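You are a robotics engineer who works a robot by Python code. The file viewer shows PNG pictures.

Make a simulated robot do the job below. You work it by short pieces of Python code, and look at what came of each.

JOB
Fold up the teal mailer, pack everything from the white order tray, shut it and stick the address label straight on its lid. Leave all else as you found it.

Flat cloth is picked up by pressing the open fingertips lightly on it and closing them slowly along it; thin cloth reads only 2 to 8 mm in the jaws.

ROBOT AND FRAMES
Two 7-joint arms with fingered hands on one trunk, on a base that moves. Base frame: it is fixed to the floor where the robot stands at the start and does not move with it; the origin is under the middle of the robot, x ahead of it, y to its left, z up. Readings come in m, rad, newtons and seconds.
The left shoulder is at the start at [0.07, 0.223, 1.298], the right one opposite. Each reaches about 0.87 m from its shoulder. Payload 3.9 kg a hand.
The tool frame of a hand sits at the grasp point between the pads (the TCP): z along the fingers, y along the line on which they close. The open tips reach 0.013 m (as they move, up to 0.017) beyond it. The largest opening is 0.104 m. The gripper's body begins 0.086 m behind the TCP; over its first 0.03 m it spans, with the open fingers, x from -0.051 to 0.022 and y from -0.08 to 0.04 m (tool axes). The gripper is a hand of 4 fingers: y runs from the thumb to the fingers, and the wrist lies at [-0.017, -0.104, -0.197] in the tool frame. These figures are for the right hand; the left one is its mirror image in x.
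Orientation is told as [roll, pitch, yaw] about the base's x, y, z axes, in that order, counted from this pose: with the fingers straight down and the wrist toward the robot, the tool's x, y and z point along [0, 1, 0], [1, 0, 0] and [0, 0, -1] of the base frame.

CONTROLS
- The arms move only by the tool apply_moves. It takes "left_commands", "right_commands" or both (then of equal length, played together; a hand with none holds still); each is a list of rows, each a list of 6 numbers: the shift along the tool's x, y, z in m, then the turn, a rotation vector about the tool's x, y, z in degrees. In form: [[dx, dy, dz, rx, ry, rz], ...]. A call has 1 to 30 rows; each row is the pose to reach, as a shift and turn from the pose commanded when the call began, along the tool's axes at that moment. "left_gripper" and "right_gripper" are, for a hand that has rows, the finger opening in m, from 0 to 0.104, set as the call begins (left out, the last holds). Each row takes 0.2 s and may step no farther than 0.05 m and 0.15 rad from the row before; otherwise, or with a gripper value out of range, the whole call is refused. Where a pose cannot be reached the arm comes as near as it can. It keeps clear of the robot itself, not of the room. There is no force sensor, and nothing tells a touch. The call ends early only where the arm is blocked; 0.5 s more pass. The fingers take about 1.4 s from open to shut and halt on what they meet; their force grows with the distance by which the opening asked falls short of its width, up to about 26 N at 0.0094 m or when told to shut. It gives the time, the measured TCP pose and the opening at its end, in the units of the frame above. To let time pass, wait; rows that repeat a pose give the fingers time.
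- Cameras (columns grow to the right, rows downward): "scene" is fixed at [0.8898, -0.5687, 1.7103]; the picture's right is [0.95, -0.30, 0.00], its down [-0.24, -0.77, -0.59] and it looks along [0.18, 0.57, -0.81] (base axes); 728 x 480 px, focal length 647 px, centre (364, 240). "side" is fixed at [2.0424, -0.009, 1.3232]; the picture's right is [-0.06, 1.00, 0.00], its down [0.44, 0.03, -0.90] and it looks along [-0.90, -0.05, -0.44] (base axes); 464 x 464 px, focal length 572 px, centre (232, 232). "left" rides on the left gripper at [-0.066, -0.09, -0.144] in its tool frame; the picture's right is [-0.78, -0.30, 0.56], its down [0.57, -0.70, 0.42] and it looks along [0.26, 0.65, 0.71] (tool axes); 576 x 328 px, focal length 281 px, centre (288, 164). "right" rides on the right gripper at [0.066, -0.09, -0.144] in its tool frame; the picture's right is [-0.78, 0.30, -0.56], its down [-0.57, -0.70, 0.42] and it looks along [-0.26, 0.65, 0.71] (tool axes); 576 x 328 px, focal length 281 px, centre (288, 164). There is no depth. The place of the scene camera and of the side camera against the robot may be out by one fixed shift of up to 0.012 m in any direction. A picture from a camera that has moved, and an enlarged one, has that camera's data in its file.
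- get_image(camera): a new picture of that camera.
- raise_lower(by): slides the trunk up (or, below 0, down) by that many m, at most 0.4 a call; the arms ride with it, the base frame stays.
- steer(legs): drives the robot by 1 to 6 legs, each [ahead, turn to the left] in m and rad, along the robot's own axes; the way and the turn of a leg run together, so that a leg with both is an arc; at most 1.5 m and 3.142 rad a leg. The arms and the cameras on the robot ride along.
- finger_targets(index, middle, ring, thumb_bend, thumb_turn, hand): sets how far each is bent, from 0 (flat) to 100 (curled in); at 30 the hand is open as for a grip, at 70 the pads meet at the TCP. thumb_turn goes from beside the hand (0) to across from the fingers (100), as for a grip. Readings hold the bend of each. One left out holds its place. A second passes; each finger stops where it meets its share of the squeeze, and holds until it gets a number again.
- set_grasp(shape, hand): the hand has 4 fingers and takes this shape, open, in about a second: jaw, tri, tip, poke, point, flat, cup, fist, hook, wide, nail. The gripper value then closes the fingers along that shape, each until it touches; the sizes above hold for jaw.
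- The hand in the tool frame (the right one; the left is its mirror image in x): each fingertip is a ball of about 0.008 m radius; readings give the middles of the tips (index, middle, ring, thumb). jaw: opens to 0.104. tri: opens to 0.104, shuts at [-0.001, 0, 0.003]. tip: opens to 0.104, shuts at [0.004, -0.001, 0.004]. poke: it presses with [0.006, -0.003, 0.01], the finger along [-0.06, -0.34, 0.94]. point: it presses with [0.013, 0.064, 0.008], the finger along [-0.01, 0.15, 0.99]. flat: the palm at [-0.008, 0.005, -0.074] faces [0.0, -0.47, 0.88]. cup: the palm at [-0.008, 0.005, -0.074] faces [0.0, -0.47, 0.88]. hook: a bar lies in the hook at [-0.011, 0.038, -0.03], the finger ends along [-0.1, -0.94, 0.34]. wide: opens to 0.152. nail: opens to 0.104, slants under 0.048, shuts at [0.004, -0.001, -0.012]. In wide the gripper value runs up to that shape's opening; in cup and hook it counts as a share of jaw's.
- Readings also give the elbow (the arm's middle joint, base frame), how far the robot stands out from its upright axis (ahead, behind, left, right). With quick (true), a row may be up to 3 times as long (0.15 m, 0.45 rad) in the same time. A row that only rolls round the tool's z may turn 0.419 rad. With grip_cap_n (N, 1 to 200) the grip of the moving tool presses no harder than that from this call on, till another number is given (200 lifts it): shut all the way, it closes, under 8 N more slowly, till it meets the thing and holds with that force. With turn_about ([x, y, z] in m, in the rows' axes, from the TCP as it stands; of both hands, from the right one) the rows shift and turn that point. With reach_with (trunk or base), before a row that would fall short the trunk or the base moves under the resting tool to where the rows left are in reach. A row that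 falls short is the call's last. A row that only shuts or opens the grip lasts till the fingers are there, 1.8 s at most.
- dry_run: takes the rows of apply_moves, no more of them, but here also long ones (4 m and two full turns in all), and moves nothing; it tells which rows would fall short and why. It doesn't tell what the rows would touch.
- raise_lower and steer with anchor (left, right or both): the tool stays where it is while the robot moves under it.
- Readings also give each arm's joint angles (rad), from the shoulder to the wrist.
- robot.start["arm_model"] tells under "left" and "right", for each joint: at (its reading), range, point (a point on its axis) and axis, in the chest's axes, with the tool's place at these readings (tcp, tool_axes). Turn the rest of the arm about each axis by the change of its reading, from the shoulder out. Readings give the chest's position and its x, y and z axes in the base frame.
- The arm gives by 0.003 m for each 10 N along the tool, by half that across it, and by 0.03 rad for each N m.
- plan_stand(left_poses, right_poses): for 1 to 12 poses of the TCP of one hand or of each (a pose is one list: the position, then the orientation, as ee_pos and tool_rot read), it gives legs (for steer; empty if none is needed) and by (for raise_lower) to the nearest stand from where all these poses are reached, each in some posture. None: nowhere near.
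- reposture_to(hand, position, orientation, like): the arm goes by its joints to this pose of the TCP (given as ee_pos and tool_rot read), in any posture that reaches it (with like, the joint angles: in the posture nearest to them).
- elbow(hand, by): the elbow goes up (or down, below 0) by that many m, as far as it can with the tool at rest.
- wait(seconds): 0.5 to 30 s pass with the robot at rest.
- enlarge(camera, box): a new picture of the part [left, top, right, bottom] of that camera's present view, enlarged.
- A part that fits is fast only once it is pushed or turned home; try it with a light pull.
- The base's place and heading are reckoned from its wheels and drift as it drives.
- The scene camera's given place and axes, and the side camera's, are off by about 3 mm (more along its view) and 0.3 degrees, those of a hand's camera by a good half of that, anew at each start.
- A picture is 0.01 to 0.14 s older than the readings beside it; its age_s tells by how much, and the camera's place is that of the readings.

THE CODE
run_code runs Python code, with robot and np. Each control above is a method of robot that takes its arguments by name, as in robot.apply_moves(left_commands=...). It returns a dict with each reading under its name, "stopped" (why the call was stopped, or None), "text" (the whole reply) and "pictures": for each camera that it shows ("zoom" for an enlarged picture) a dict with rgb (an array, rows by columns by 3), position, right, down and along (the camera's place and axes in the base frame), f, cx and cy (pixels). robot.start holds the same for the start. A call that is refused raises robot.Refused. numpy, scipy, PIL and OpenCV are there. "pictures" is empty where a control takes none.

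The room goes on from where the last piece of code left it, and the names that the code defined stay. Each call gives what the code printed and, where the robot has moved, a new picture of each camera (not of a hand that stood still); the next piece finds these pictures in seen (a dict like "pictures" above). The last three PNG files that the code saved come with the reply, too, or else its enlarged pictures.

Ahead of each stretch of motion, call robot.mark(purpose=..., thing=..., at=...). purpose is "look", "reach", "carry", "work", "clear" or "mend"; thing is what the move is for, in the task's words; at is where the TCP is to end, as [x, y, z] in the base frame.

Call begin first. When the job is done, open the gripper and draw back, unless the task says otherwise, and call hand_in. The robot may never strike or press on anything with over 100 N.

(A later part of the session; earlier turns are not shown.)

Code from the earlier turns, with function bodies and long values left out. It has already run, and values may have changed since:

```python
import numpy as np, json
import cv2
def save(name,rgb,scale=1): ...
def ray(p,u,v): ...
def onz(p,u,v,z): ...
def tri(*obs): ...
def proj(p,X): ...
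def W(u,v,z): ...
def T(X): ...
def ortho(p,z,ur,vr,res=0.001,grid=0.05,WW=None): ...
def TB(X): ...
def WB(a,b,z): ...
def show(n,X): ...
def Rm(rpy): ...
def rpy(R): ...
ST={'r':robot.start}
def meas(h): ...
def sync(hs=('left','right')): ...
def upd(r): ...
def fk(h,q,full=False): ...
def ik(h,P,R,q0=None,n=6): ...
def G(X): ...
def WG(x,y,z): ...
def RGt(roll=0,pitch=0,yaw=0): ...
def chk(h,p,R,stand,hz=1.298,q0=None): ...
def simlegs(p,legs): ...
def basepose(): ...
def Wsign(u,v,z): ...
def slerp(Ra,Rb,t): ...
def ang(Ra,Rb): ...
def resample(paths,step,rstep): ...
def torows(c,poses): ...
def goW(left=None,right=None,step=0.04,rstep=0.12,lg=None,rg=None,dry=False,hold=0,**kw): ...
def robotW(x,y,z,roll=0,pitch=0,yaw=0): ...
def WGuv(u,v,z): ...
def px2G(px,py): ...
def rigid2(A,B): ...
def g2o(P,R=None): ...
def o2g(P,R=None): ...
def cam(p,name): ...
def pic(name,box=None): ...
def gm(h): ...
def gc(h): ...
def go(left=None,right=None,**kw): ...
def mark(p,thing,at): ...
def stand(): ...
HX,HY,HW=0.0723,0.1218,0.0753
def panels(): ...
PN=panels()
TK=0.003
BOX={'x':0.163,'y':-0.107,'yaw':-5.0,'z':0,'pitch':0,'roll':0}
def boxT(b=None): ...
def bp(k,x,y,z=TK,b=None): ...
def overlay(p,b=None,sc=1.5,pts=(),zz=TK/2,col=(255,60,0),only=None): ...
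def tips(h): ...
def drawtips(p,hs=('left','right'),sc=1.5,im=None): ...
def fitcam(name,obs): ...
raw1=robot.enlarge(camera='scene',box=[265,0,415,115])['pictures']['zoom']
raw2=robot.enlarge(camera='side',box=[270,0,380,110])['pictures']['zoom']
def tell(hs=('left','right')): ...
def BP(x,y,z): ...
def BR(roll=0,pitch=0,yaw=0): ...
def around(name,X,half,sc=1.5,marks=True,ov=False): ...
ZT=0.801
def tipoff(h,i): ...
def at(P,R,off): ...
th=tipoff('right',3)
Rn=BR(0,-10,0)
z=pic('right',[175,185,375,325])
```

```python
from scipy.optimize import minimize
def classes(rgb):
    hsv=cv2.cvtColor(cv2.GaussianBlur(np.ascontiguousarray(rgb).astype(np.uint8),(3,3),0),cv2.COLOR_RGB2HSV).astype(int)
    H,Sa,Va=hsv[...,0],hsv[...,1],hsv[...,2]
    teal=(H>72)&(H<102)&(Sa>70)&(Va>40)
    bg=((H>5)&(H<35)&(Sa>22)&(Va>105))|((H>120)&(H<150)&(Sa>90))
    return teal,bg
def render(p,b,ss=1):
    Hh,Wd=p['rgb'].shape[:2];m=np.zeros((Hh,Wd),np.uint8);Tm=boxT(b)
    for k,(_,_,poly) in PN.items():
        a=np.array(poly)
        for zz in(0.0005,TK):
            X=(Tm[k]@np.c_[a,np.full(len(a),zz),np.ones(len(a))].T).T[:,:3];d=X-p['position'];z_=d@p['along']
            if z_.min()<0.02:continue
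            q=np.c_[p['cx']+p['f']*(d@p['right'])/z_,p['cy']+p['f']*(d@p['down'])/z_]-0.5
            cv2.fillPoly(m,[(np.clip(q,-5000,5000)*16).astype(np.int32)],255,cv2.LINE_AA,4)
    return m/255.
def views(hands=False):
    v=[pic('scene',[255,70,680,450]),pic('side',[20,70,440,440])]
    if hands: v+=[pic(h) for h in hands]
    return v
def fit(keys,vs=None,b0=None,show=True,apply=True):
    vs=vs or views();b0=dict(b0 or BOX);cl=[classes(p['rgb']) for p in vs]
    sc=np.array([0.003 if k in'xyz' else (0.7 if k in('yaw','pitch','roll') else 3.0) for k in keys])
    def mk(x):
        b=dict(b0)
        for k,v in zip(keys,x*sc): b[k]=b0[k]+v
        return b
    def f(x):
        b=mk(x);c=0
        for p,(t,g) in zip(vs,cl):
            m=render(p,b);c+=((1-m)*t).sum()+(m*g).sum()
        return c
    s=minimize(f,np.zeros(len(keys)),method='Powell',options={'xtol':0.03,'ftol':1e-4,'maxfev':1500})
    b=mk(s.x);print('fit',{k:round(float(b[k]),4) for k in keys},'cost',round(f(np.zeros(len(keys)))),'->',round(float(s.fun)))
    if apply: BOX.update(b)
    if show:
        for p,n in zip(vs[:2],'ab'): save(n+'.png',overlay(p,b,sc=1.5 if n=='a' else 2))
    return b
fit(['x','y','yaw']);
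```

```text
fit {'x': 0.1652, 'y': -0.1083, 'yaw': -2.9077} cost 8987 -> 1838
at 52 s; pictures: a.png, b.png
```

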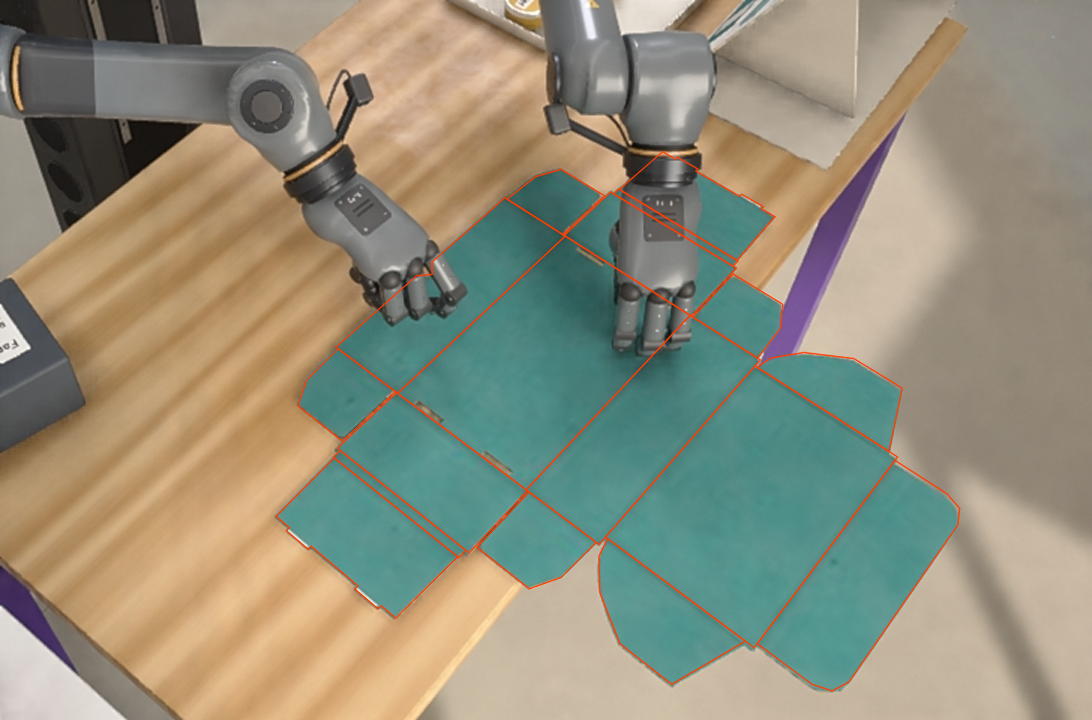

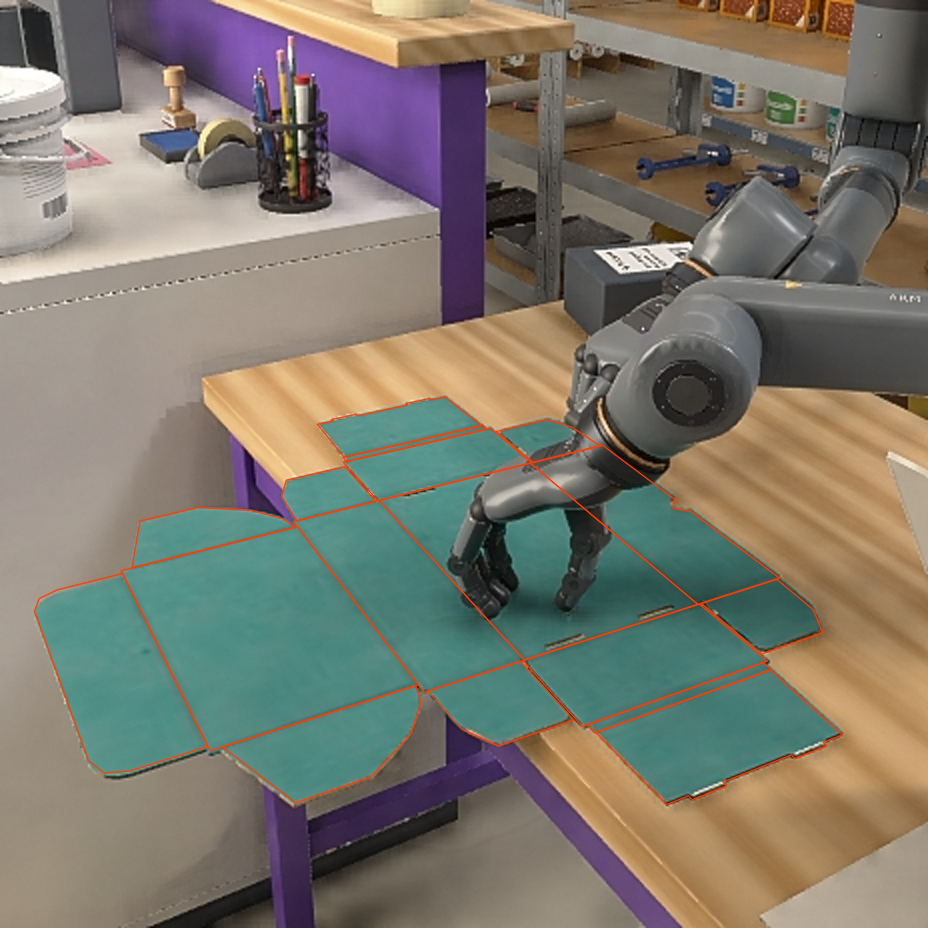

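```python
Rn=BR(0,-6,0);Yn=-0.03
w=[at(BP(-0.165,Yn,0.016),Rn,th),at(BP(-0.165,Yn,0.002),Rn,th)]
d=go(right=w+[at(BP(-0.14,Yn,0.002),Rn,th)],dry=True)
if 'every row is in reach' in d['text']:
    mark('mend','front wall of the mailer: get under its edge',BP(-0.115,Yn,0.0))
    go(right=w,step=[0.015,0.005]);tell(['right']);print(tips('right')[3]-BP(-0.165,Yn,0),tips('right')[0],ST['r']['right_fingertips'])
    z=pic('right',[175,185,375,325]);save('a.png',drawtips(z,sc=2,im=overlay(z,sc=2,zz=TK)))
```

```text
DRY 2 every row is in reach
right fingertips at the last pose, as now bent (base frame): [[1.184, 0.055, 0.808], [1.148, 0.072, 0.838], [1.13, 0.065, 0.846], [1.145, 0.096, 0.803]]
right P [ 0.0269 -0.1333  0.7971] rpy [-0.1 -5.8 -2.9] err mm [-2.2 -0.4  4.2] gap 0.0408 bend [65.0, 93.0, 95.0, 44.0, 100.0] q [-0.33  0.25 -0.7   1.93 -0.56 -0.98  0.89] elb [-0.4  -0.31  1.  ]
t 54.3 chest z 1.2733
[-0.0012 -0.002   0.0071] [ 0.0527 -0.1244  0.8117] [[0.0102, 0.0267, -0.012], [-0.0111, -0.0045, -0.046], [-0.03, -0.0069, -0.0537], [-0.0001, -0.028, -0.0139]]
at 54 s; pictures: scene, right, side, a.png
```

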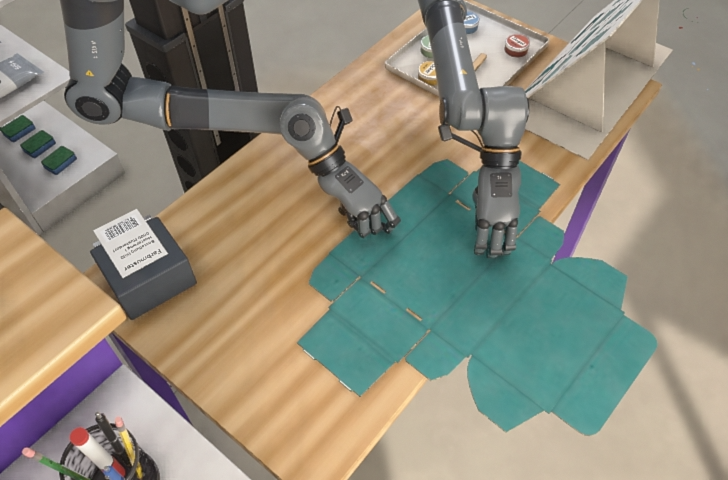

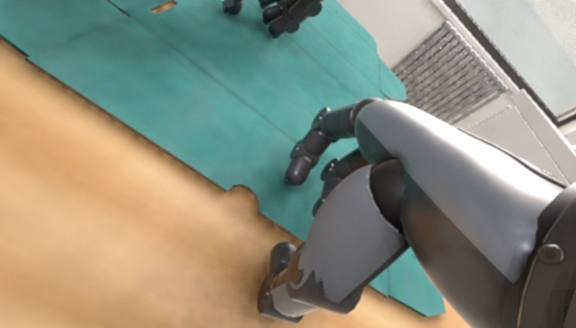

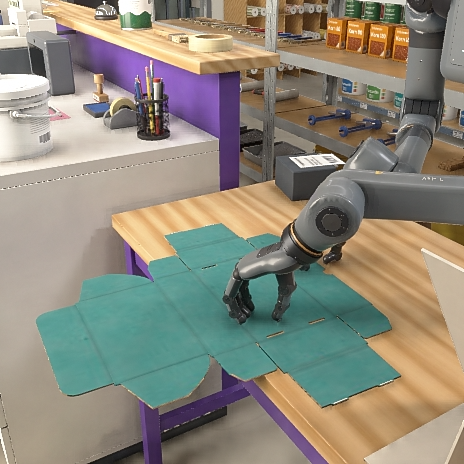

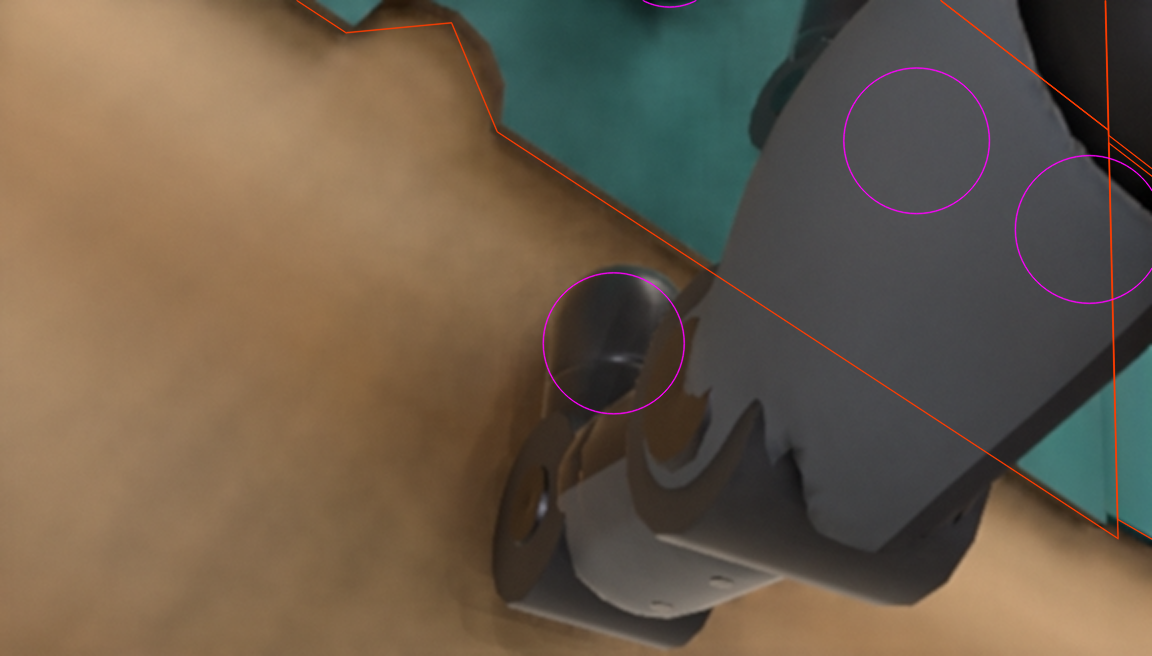

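```python
th=tipoff('right',3)
mark('work','front wall of the mailer: fold it up',BP(-0.115,Yn,0.01))
go(right=[at(BP(-0.155,Yn,0.0045),Rn,th),at(BP(-0.148,Yn,0.005),BR(0,-8,0),th),at(BP(-0.143,Yn,0.015),BR(0,-10,0),th)],step=[0.005,0.0035,0.0035]);tell();print(tips('right')[3]-BP(-0.143,Yn,0))
z=pic('right',[175,185,375,325]);save('c.png',drawtips(z,sc=2,im=overlay(z,sc=2,zz=TK)))
fit(['x','y','yaw','F']);
```

```text
left P [ 0.2047 -0.0389  0.8162] rpy [  0.1  -0.1 -50.3] err mm [-0.9 -1.3  3.7] gap 0.0314 bend [58.0, 58.0, 58.0, 57.0, 100.0] q [ 0.59  0.35 -0.85  1.37  0.7  -0.87 -0.06] elb [-0.13  0.25  1.05]
right P [ 0.0496 -0.1325  0.8072] rpy [ 0.1 -9.9 -2.8] err mm [-1.2 -0.   0. ] gap 0.0403 bend [65.0, 93.0, 95.0, 44.0, 100.0] q [-0.3   0.24 -0.68  1.9  -0.61 -0.92  0.92] elb [-0.39 -0.3   0.99]
t 56.4 chest z 1.2748
[-0.0006  0.0005  0.0143]
fit {'x': 0.1705, 'y': -0.1092, 'yaw': -1.0847, 'F': -0.7743} cost 7093 -> 1914
at 56 s; pictures: scene, right, side, c.png, a.png, b.png
```

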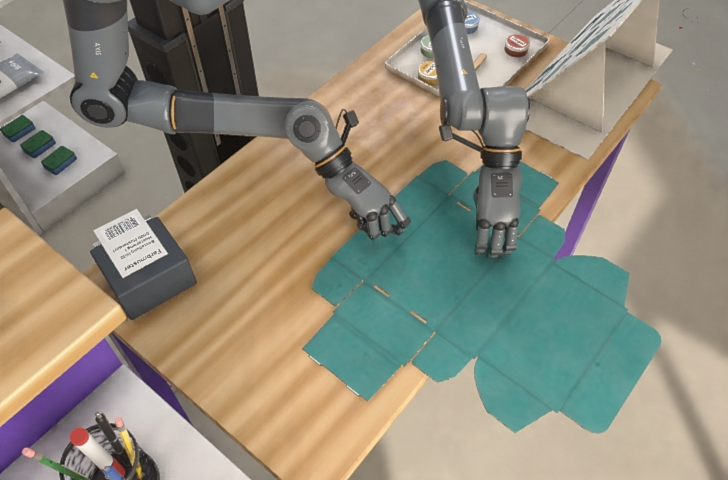

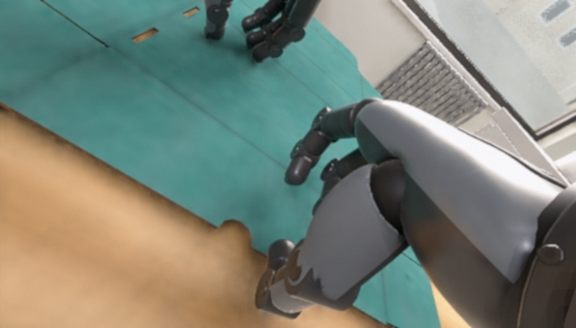

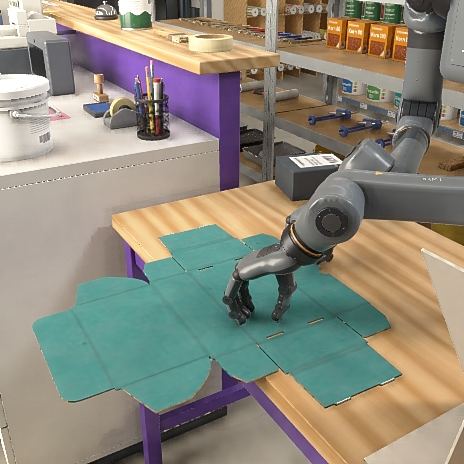

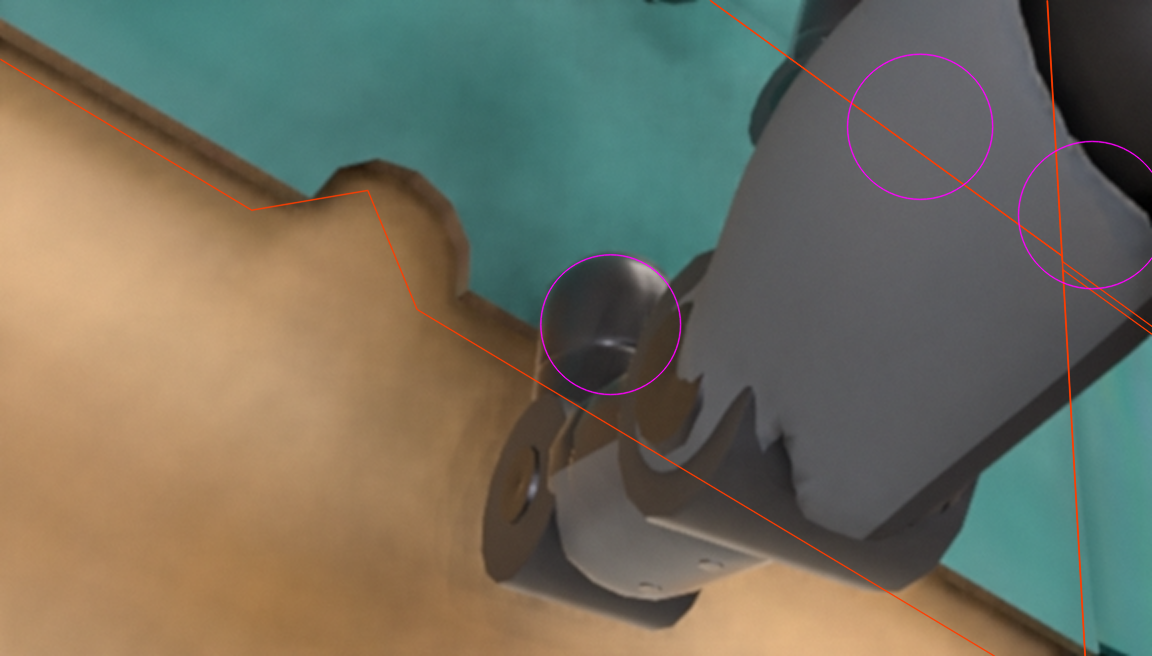

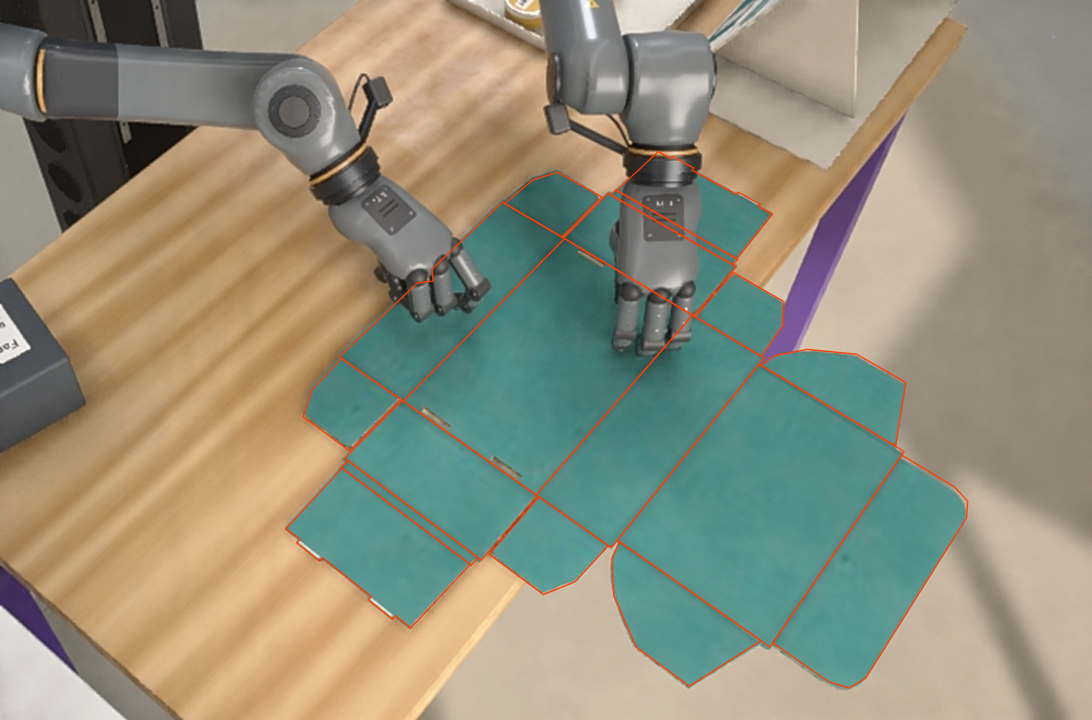

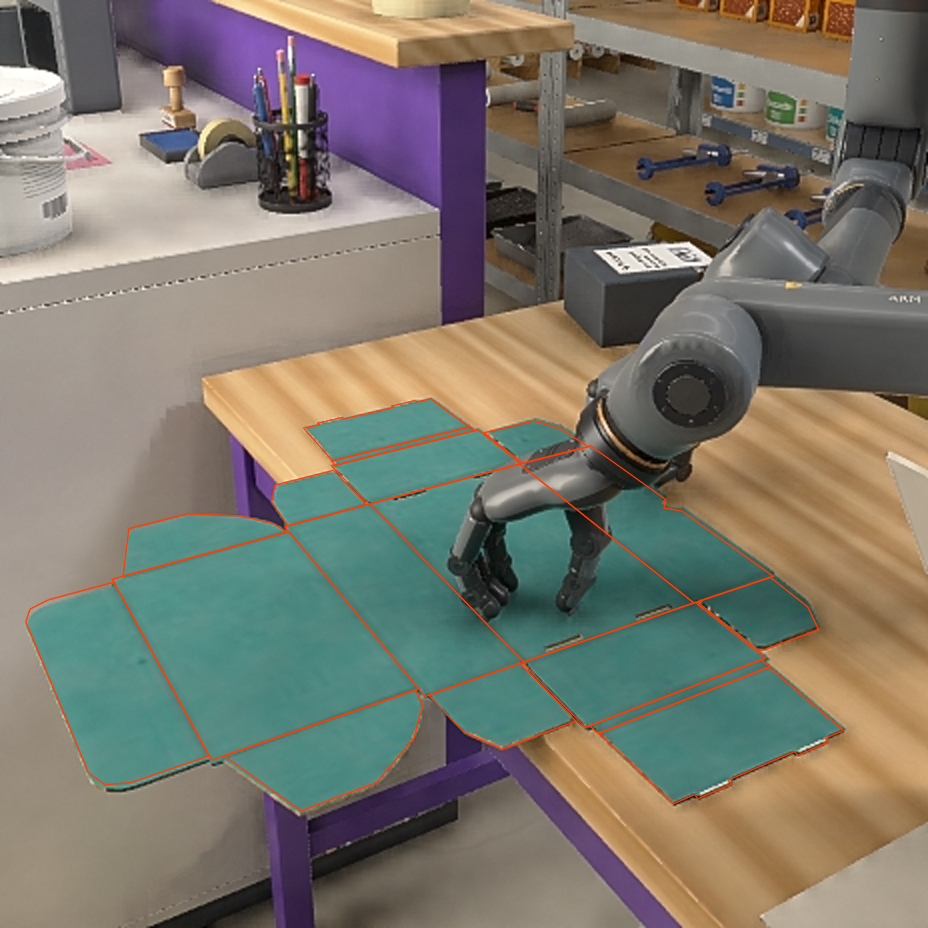

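```python
Ph,Rh_=o2g(np.array([1.0989,0.1004,1.1465]),Rm([0.001,0,-0.918]))
c1=cam(raw1,'scene');c2=cam(raw2,'side')
J={'ringMCP':((484,266),(322,175)),'midMCP':((588,215),(372,187)),'idxMCP':((640,157),(476,210)),
'ringPIP':((589,480),(182,378)),'midPIP':((701,442),(240,420)),'idxPIP':((712,358),(396,455)),
'ringDIP':((615,602),(157,532)),'midDIP':((708,572),(215,585)),'idxDIP':((745,468),(350,592)),
'thMCP':((325,175),(722,345)),'thIP':((312,287),(738,500))}
for k,(a,b) in J.items():
    x,e=tri((c1,a[0]/1.5,a[1]/1.5),(c2,b[0]/2,b[1]/2));print(k,Rh_.T@(x-Ph),round(e,4))
for k,b in {'thCMC':(725,95),'palm':(600,190),'back':(420,40),'thenar':(810,30)}.items():
    o,d=ray(c2,b[0]/2,b[1]/2);ol=Rh_.T@(o-Ph);dl=Rh_.T@d;print(k,ol+dl*(0.0-ol[0])/dl[0])
z,im=around('side',gm('left')[0]+[-0.03,0.04,0.11],0.16,2);save('a.png',im)
z,im=around('scene',gm('right')[0]+[-0.06,0,0.1],0.16,1.5);save('b.png',im)
```

```text
ringMCP [-0.0348  0.0295 -0.0811] 0.0002
midMCP [-0.0109  0.0359 -0.0815] 0.0
idxMCP [ 0.0125  0.0299 -0.0791] 0.0002
ringPIP [-0.0385  0.0576 -0.0454] 0.0004
midPIP [-0.0114  0.0639 -0.041 ] 0.0
idxPIP [ 0.0146  0.0464 -0.0369] 0.0002
ringDIP [-0.0376  0.0627 -0.0167] 0.0003
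midDIP [-0.0129  0.0668 -0.0103] 0.0001
idxDIP [ 0.0147  0.0552 -0.0127] 0.0005
thMCP [ 0.0003 -0.0454 -0.0488] 0.0002
thIP [ 0.0006 -0.0527 -0.0179] 0.0008
thCMC [ 0.     -0.0406 -0.0955]
palm [ 0.     -0.0109 -0.0796]
back [ 0.      0.0355 -0.1081]
thenar [ 0.     -0.061  -0.1065]
at 56 s; pictures: a.png, b.png
```

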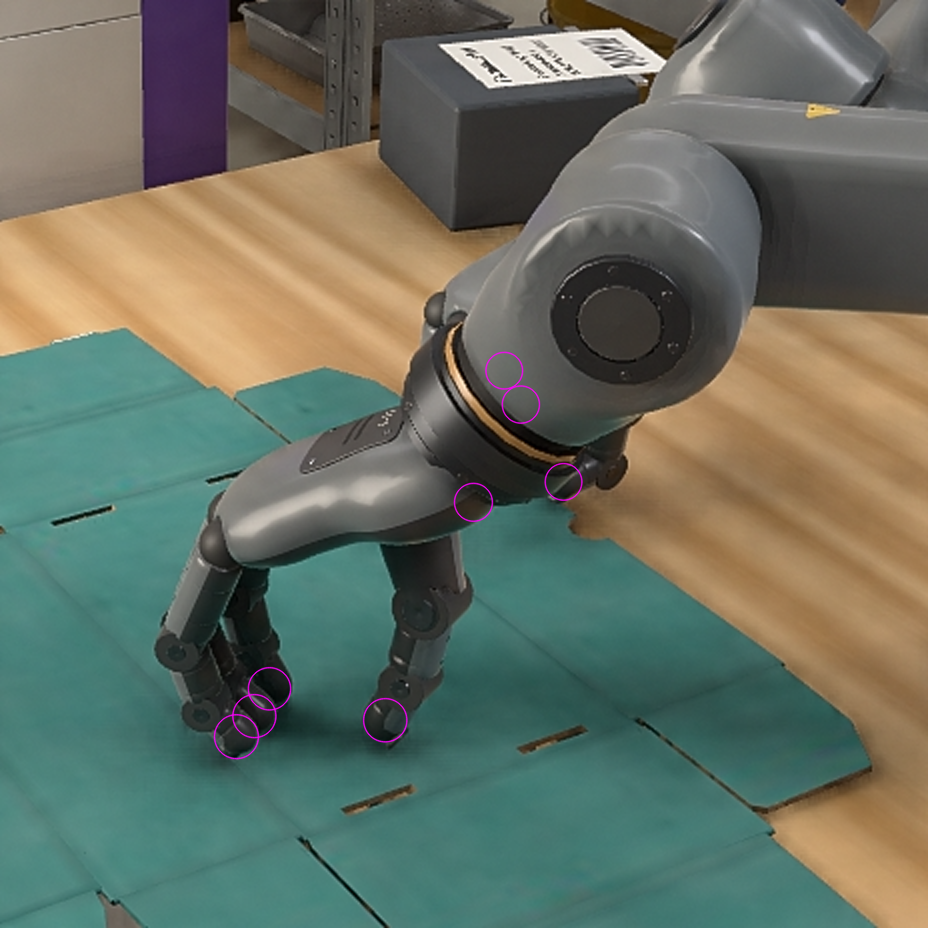

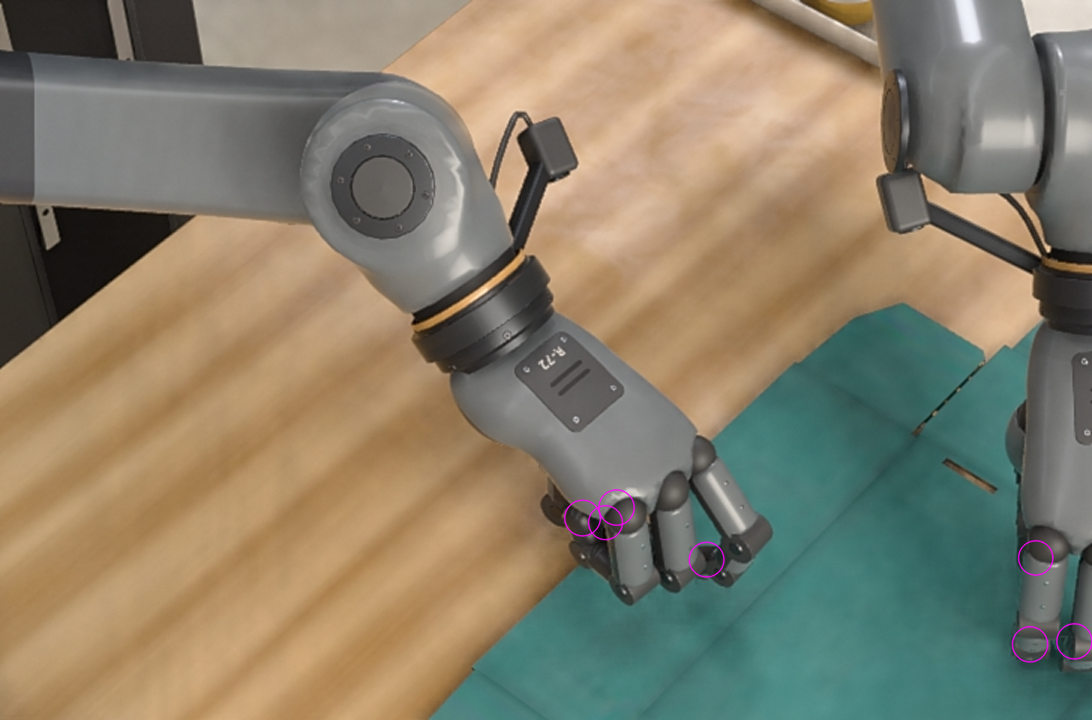

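```python
MCP=np.array([[0.0125,0.028,-0.079],[-0.011,0.034,-0.081],[-0.035,0.028,-0.081],[0,-0.04,-0.095]])
LEN=np.array([[0.046,0.026,0.017],[0.049,0.030,0.017],[0.046,0.028,0.016],[0.047,0.032,0.021]])
def chain(i,tip):
    d=np.array(tip)-MCP[i];L=LEN[i];r=np.hypot(d[1],d[2]);sg=-1 if i<3 else 1
    bs=np.linspace(0,2.0,101);ex=L[0]+L[1]*np.cos(bs)+L[2]*np.cos(1.7*bs);ey=L[1]*np.sin(bs)+L[2]*np.sin(1.7*bs)
    j=np.argmin(np.abs(np.hypot(ex,ey)-r));b=bs[j];a0=np.arctan2(d[1],d[2])-sg*np.arctan2(ey[j],ex[j])
    P=[MCP[i]]
    for k,a in enumerate((a0,a0+sg*b)): P.append(P[-1]+np.array([d[0]*L[k]/L.sum(),L[k]*np.sin(a),L[k]*np.cos(a)]))
    return P+[np.array(tip)]
def spheres(h,tp):
    m=np.array([1 if h=='right' else -1,1,1.]);out=[]
    def seg(n,a,b,ra,rb):
        for t in np.linspace(0,1,max(2,int(np.linalg.norm(np.array(b)-a)/0.006)+1)): out.append((n,(np.array(a)*(1-t)+np.array(b)*t)*m,ra*(1-t)+rb*t))
    for i,n in enumerate(('idx','mid','ring','th')):
        c=chain(i,np.array(tp[i])*m);big=i==3
        seg(n+'1',c[0],c[1],0.015 if big else 0.011,0.013 if big else 0.011);seg(n+'2',c[1],c[2],0.011 if big else 0.0095,0.01 if big else 0.009);seg(n+'3',c[2],c[2]*0.45+c[3]*0.55,0.009,0.008);out.append((n+'T',c[3]*m,0.008))
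    for x in(0.008,-0.012,-0.033): seg('palm',[x,0.02,-0.092],[x*0.6-0.006,-0.045,-0.122],0.016,0.021)
    seg('wrist',[-0.017,-0.062,-0.141],[-0.017,-0.104,-0.197],0.034,0.047);seg('cam',[0.01,-0.08,-0.155],[0.068,-0.094,-0.149],0.007,0.017)
    return [o[0] for o in out],np.array([o[1] for o in out]),np.array([o[2] for o in out])
def polydist(q,poly):
    a=np.array(poly);b=np.roll(a,-1,0);e=b-a;d=q[:,None,:2]-a[None];t=np.clip((d*e).sum(-1)/(e*e).sum(-1),0,1)
    de=np.linalg.norm(d-t[...,None]*e,axis=-1).min(1)
    ins=(((a[:,1]>q[:,None,1])!=(b[:,1]>q[:,None,1]))&(q[:,None,0]<e[:,0]*(q[:,None,1]-a[:,1])/(e[:,1]+1e-12)+a[:,0])).sum(1)%2==1
    return np.hypot(np.where(ins,0,de),np.maximum(np.abs(q[:,2]-TK/2)-TK/2,0))
def clear(h,pose,b=None,tp=None,thr=0.006,tag=''):
    n,c,r=spheres(h,tp if tp is not None else ST['r'][h+'_fingertips']);X=pose[0]+c@pose[1].T;Tm=boxT(b);res={}
    ds={k:polydist((X-Tm[k][:3,3])@Tm[k][:3,:3],PN[k][2])-r for k in PN}
    ds['table']=np.hypot(np.maximum(X[:,2]-ZT,0),np.maximum(np.abs(X[:,0])-0.278,0))-r
    for k,d in ds.items():
        for nn,v in zip(n,d):
            if v<thr: res[(k,nn)]=min(res.get((k,nn),9),v)
    print(tag,h,' '.join('%s/%s:%.0f'%(k[0],k[1],v*1000) for k,v in res.items()));return res
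def wb(**kw): b=dict(BOX);b.update(kw);return b
BOX['F']=0
tl=tipoff('left',3);Rp=BR(0,-28,-28)
clear('left',gm('left'));clear('right',gm('right'))
wl=[(gc('left')[0]+[0.02,0,0.02],BR(0,-8,-40)),at(BP(0.17,0.05,0.025),Rp,tl),at(BP(0.172,0.05,0.001),Rp,tl)]
d=go(left=wl,dry=True)
```

```text
left base/idx3:6 base/idxT:-1 base/mid3:5 base/midT:0 base/ringT:4 base/thT:2 B/ringT:4 table/idxT:2 table/midT:3 table/thT:5
 right F/thT:3
DRY 6 every row is in reach
left fingertips at the last pose, as now bent (base frame): [[1.39, -0.161, 0.822], [1.41, -0.159, 0.822], [1.43, -0.154, 0.825], [1.394, -0.119, 0.801]]
at 56 s; pictures: scene, side
```

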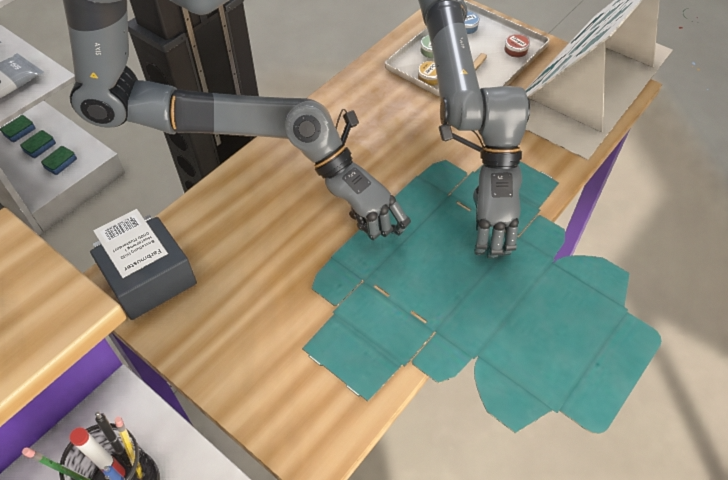

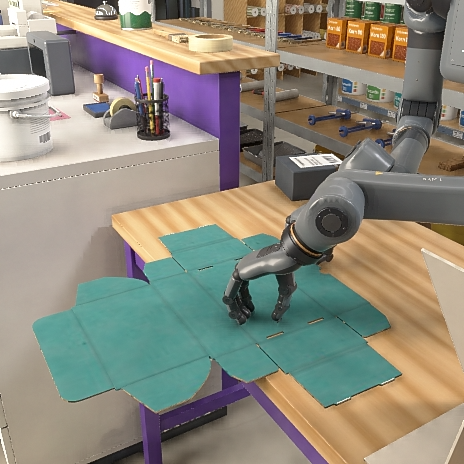

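```python
def tilted(al,**kw):
    xe=0.278-BOX['x'];a=np.radians(al)
    return wb(pitch=al,z=xe*np.sin(a),x=BOX['x']+xe*(1-np.cos(a)),**kw)
tpc=[[0.008,-0.004,-0.043],[-0.0111,-0.0045,-0.046],[-0.03,-0.0069,-0.0537],list(th)]
for pit in(-15,-25):
    R=BR(0,pit,0)
    for X in(-0.168,-0.125): clear('right',at(BP(X,-0.06,0.012),R,th),tilted(8),tpc,0.008,'%d %.3f'%(pit,X))
def Fpt(a,r,Y,off=0.0095):
    a=np.radians(a);return BP(-HX-r*np.cos(a)-off*np.sin(a),Y,TK/2+r*np.sin(a)-off*np.cos(a))
for a,pit in((25,-20),(45,-15),(70,-8),(90,0),(110,5),(125,10)):
    clear('right',at(Fpt(a,0.06,-0.06),BR(0,pit,0),th),wb(F=a),tpc,0.008,'F%d'%a)
H2=(BP(0.005,0.06,0.0135),BR(0,0,-65))
for a in(110,130): clear('left',H2,wb(F=a),None,0.012)
```

```text
-15 -0.168 right F/idx1:1 F/idx2:-9 F/idx3:-9 F/idxT:3 F/mid1:0 F/mid2:-9 F/mid3:-9 F/midT:6 F/ring1:-0 F/ring2:-4 F/ring3:-3 table/th2:7 table/th3:6 table/thT:4
-15 -0.125 right base/idx1:7 base/mid1:6 base/mid2:7 F/idx1:7 F/idx2:-5 F/idx3:-5 F/idxT:5 F/mid1:6 F/mid2:-4 F/mid3:-4 F/midT:7 F/ring1:6 F/ring2:0 F/ring3:0 F/th2:2 table/th2:7 table/th3:6 table/thT:4
-25 -0.168 right F/idx2:-7 F/idx3:-7 F/mid2:-6 F/mid3:-6 F/ring1:7 F/ring2:0 F/ring3:3 table/th2:3 table/th3:4 table/thT:4
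-25 -0.125 right F/idx2:-1 F/idx3:-1 F/idxT:6 F/mid2:-1 F/mid3:-1 F/ring2:2 F/ring3:2 F/th2:7 table/th2:3 table/th3:4 table/thT:4
F25 right F/th2:5 F/th3:3 F/thT:-0
F45 right F/th3:5 F/thT:-0
F70 right F/th3:7 F/thT:0
F90 right F/thT:-0
F110 right F/ring2:8 F/ring3:8 F/thT:-0
F125 right F/thT:0
 left base/idx2:11 base/idx3:4 base/idxT:-2 base/mid2:8 base/mid3:3 base/midT:-2 base/ring3:7 base/ringT:2 base/th3:9 base/thT:0 table/idx3:7 table/idxT:1 table/mid2:11 table/mid3:6 table/midT:1 table/ring3:10 table/ringT:5 table/th3:12 table/thT:3
 left base/idx2:11 base/idx3:4 base/idxT:-2 base/mid2:8 base/mid3:3 base/midT:-2 base/ring3:7 base/ringT:2 base/th3:9 base/thT:0 F/th1:-2 F/th2:0 table/idx3:7 table/idxT:1 table/mid2:11 table/mid3:6 table/midT:1 table/ring3:10 table/ringT:5 table/th3:12 table/thT:3
at 56 s; pictures: none, as the robot has not moved
```

```python
Rn=BR(0,-18,0)
mark('work','mailer: rock it over the table edge to raise the front wall',at(BP(0.172,0.05,0.0),Rp,tl)[0])
go(left=[(gc('left')[0]+[0.015,0,0.02],BR(0,-8,-40)),at(BP(0.17,0.05,0.018),Rp,tl)],right=[at(BP(-0.155,-0.045,0.028),Rn,th),at(BP(-0.168,-0.06,0.03),Rn,th)],step=[0.02,0.035])
r=upd(robot.finger_targets(index=8,middle=8,ring=8,hand='right'));print(r['right_fingertips'],r['right_bend'])
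th=tipoff('right',3)
go(left=[at(BP(0.172,0.05,0.0),Rp,tl)],right=[at(BP(-0.166,-0.06,0.013),Rn,th)],step=0.005);tell()
BOX.update(tilted(6));fit(['x','y','yaw','pitch','z','B','lid']);
```

```text
[[0.011, 0.0455, -0.0067], [-0.0108, 0.0072, -0.0237], [-0.03, 0.0005, -0.0308], [0.0013, -0.0281, -0.013]] [44.0, 79.0, 81.0, 42.0, 100.0]
left P [ 0.3617 -0.0714  0.8127] rpy [ -0.1 -28.  -28.9] err mm [ 0.6  0.6 -1.9] gap 0.03 bend [59.0, 58.0, 58.0, 58.0, 100.0] q [ 0.93 -0.11 -0.73  0.27  0.52  0.05  0.14] elb [-0.09  0.1   1.11]
right P [ 0.0342 -0.1678  0.8113] rpy [ -0.1 -17.8  -0.8] err mm [0.1 0.1 1. ] gap 0.0883 bend [22.0, 35.0, 44.0, 43.0, 100.0] q [-0.44  0.34 -0.63  1.94 -0.78 -0.69  1.05] elb [-0.43 -0.33  1.01]
t 60.9 chest z 1.2745
fit {'x': 0.171, 'y': -0.1072, 'yaw': -1.2818, 'pitch': 7.2205, 'z': 0.0116, 'B': -3.0884, 'lid': -2.4277} cost 7085 -> 1515
at 61 s; pictures: scene, right, left, side, a.png, b.png
```

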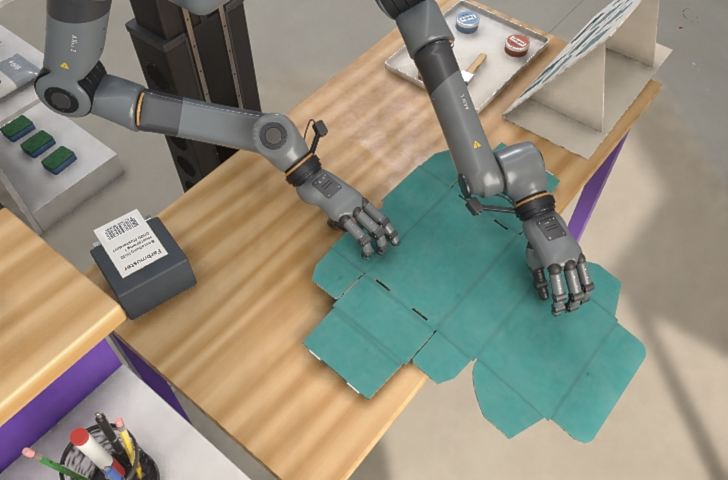

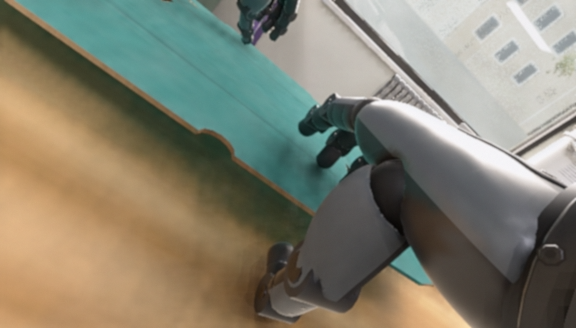

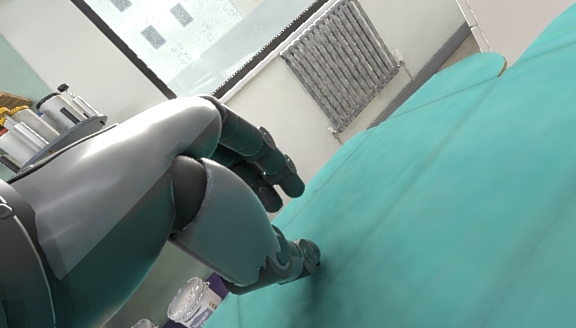

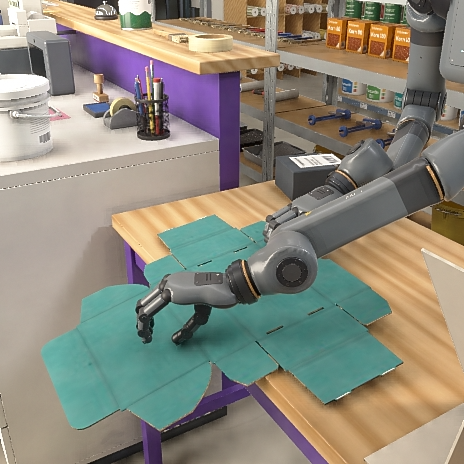

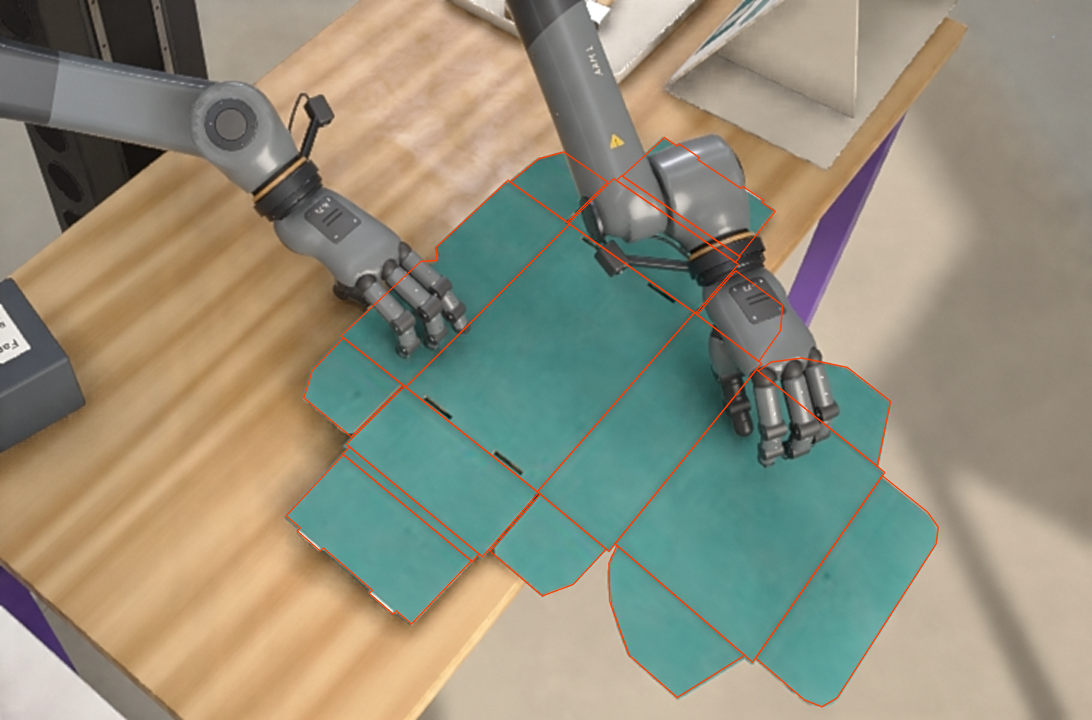

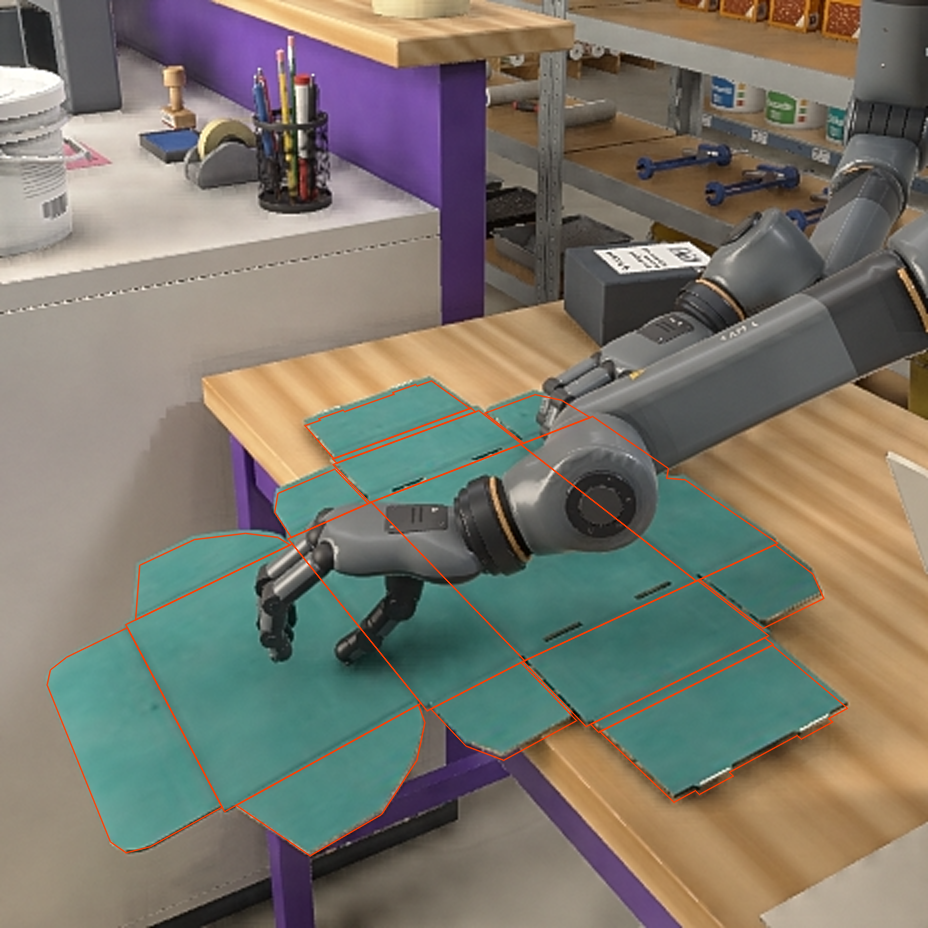

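```python
mark('work','front wall of the mailer: thumb under its edge',at(BP(-0.124,-0.06,0.013),Rn,th)[0])
go(right=[at(BP(-0.124,-0.06,0.0125),Rn,th)],step=0.012);tell(['right']);print(ST['r']['right_fingertips'])
clear('right',gm('right'),thr=0.01)
z=pic('right');save('c.png',drawtips(z,sc=2,im=overlay(z,sc=2,zz=TK)))
```

```text
right P [ 0.0753 -0.1668  0.8091] rpy [ -0.1 -17.6  -0.9] err mm [-1.1 -0.5 -0.7] gap 0.1013 bend [7.0, 18.0, 24.0, 41.0, 100.0] q [-0.31  0.33 -0.62  1.86 -0.69 -0.73  1.02] elb [-0.39 -0.33  1.  ]
t 62.5 chest z 1.2747
[[0.0154, 0.0863, -0.0132], [-0.0108, 0.0798, -0.0041], [-0.0366, 0.0692, -0.0072], [0.0013, -0.0281, -0.013]]
 right base/ringT:9 F/th1:9 F/th2:-1 F/th3:4 F/thT:7 table/th2:6 table/th3:6 table/thT:4
at 63 s; pictures: scene, right, side, c.png
```

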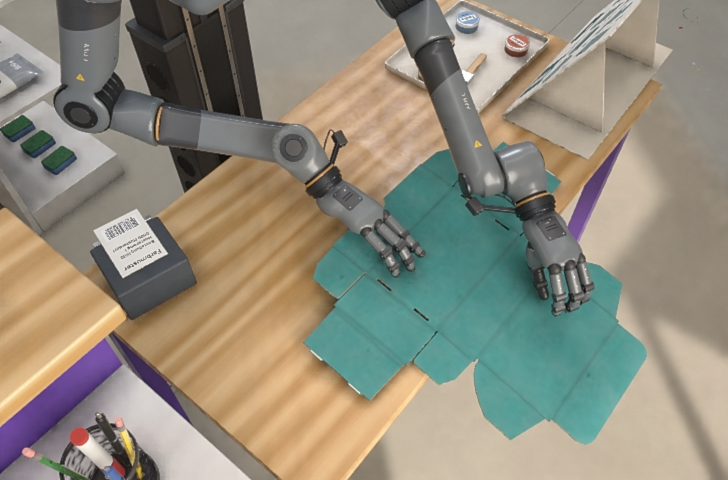

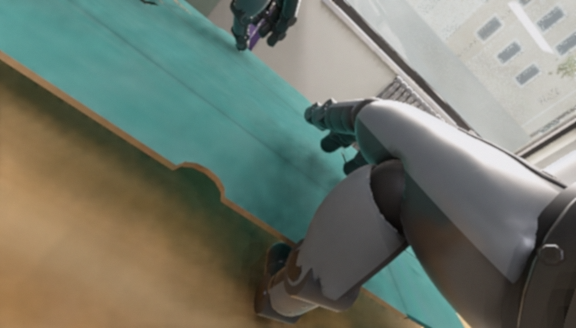

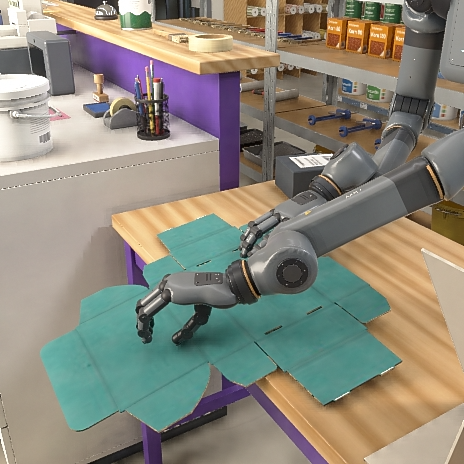

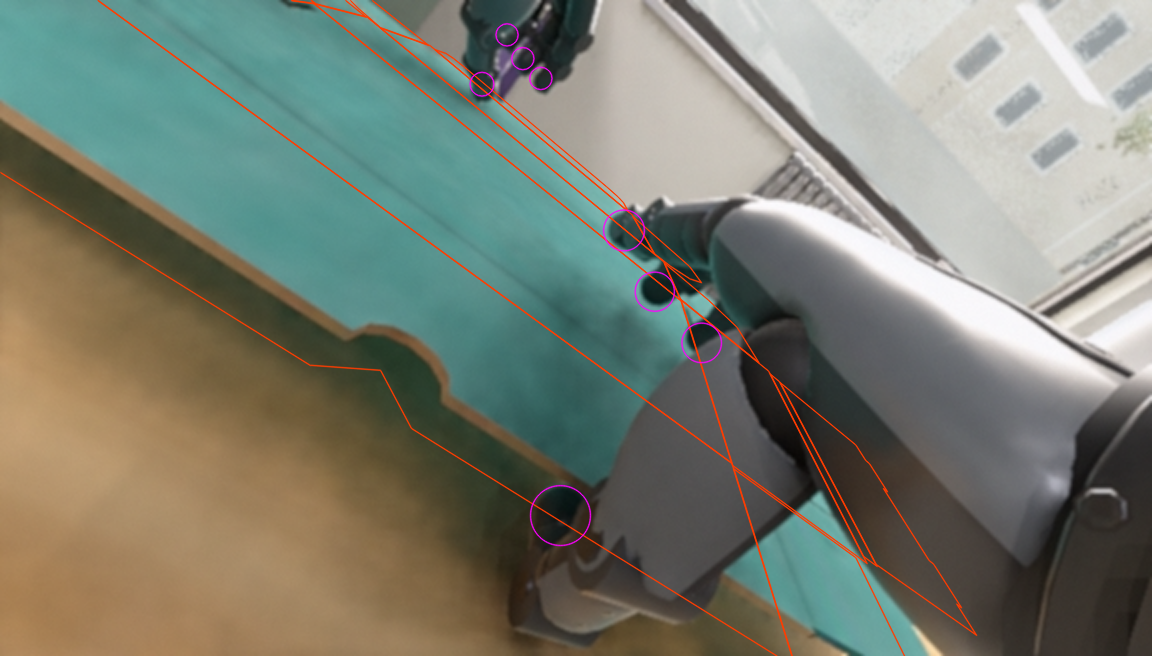

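```python
BOX.update(dict(x=0.1705,y=-0.108,yaw=-1.2,pitch=0,z=0,B=0,lid=0))
H2=(BP(0.005,0.06,0.0125),BR(0,0,-65))
wl=[(gc('left')[0]+[-0.02,0,0.03],BR(0,-22,-32)),(BP(0.02,0.06,0.05),BR(0,-3,-60)),(BP(0.005,0.06,0.03),H2[1]),H2]
arc=[at(Fpt(a,r_,-0.06),BR(0,p,0),th) for a,r_,p in((30,0.056,-18),(45,0.058,-16),(60,0.06,-13),(75,0.06,-10),(90,0.06,-6),(105,0.06,-2),(120,0.06,2))]
d=go(left=wl+[H2]*7,right=[gc('right')]*4+arc,dry=True)
if 'every row is in reach' in d['text']:
    mark('reach','mailer base: hold it down',H2[0])
    go(left=wl,step=[0.025,0.04,0.015,0.006]);tell()
    BOX['F']=20;fit(['x','y','yaw','F','B','lid'])
```

```text
DRY 11 every row is in reach
left fingertips at the last pose, as now bent (base frame): [[1.286, 0.008, 0.809], [1.303, -0.002, 0.809], [1.32, -0.011, 0.813], [1.316, 0.045, 0.81]]
right fingertips at the last pose, as now bent (base frame): [[1.252, -0.085, 0.856], [1.229, -0.097, 0.847], [1.203, -0.103, 0.851], [1.174, 0.0, 0.859]]
left P [ 0.1751 -0.0505  0.817 ] rpy [ -0.2  -0.1 -66. ] err mm [-1.6 -2.4  3.5] gap 0.0322 bend [60.0, 58.0, 58.0, 57.0, 100.0] q [ 1.19  0.61 -1.72  1.46  1.33 -0.36  0.03] elb [-0.05  0.28  1.2 ]
right P [ 0.0748 -0.1653  0.8084] rpy [ -0.  -18.   -0.8] err mm [-1.6  1.  -1.4] gap 0.1029 bend [7.0, 8.0, 8.0, 40.0, 100.0] q [-0.31  0.32 -0.62  1.85 -0.7  -0.71  1.03] elb [-0.39 -0.33  1.  ]
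t 65.5 chest z 1.2769
fit {'x': 0.1749, 'y': -0.1104, 'yaw': 0.1999, 'F': 10.867, 'B': -1.7137, 'lid': 0.4156} cost 6377 -> 1446
at 66 s; pictures: scene, left, side, a.png, b.png
```

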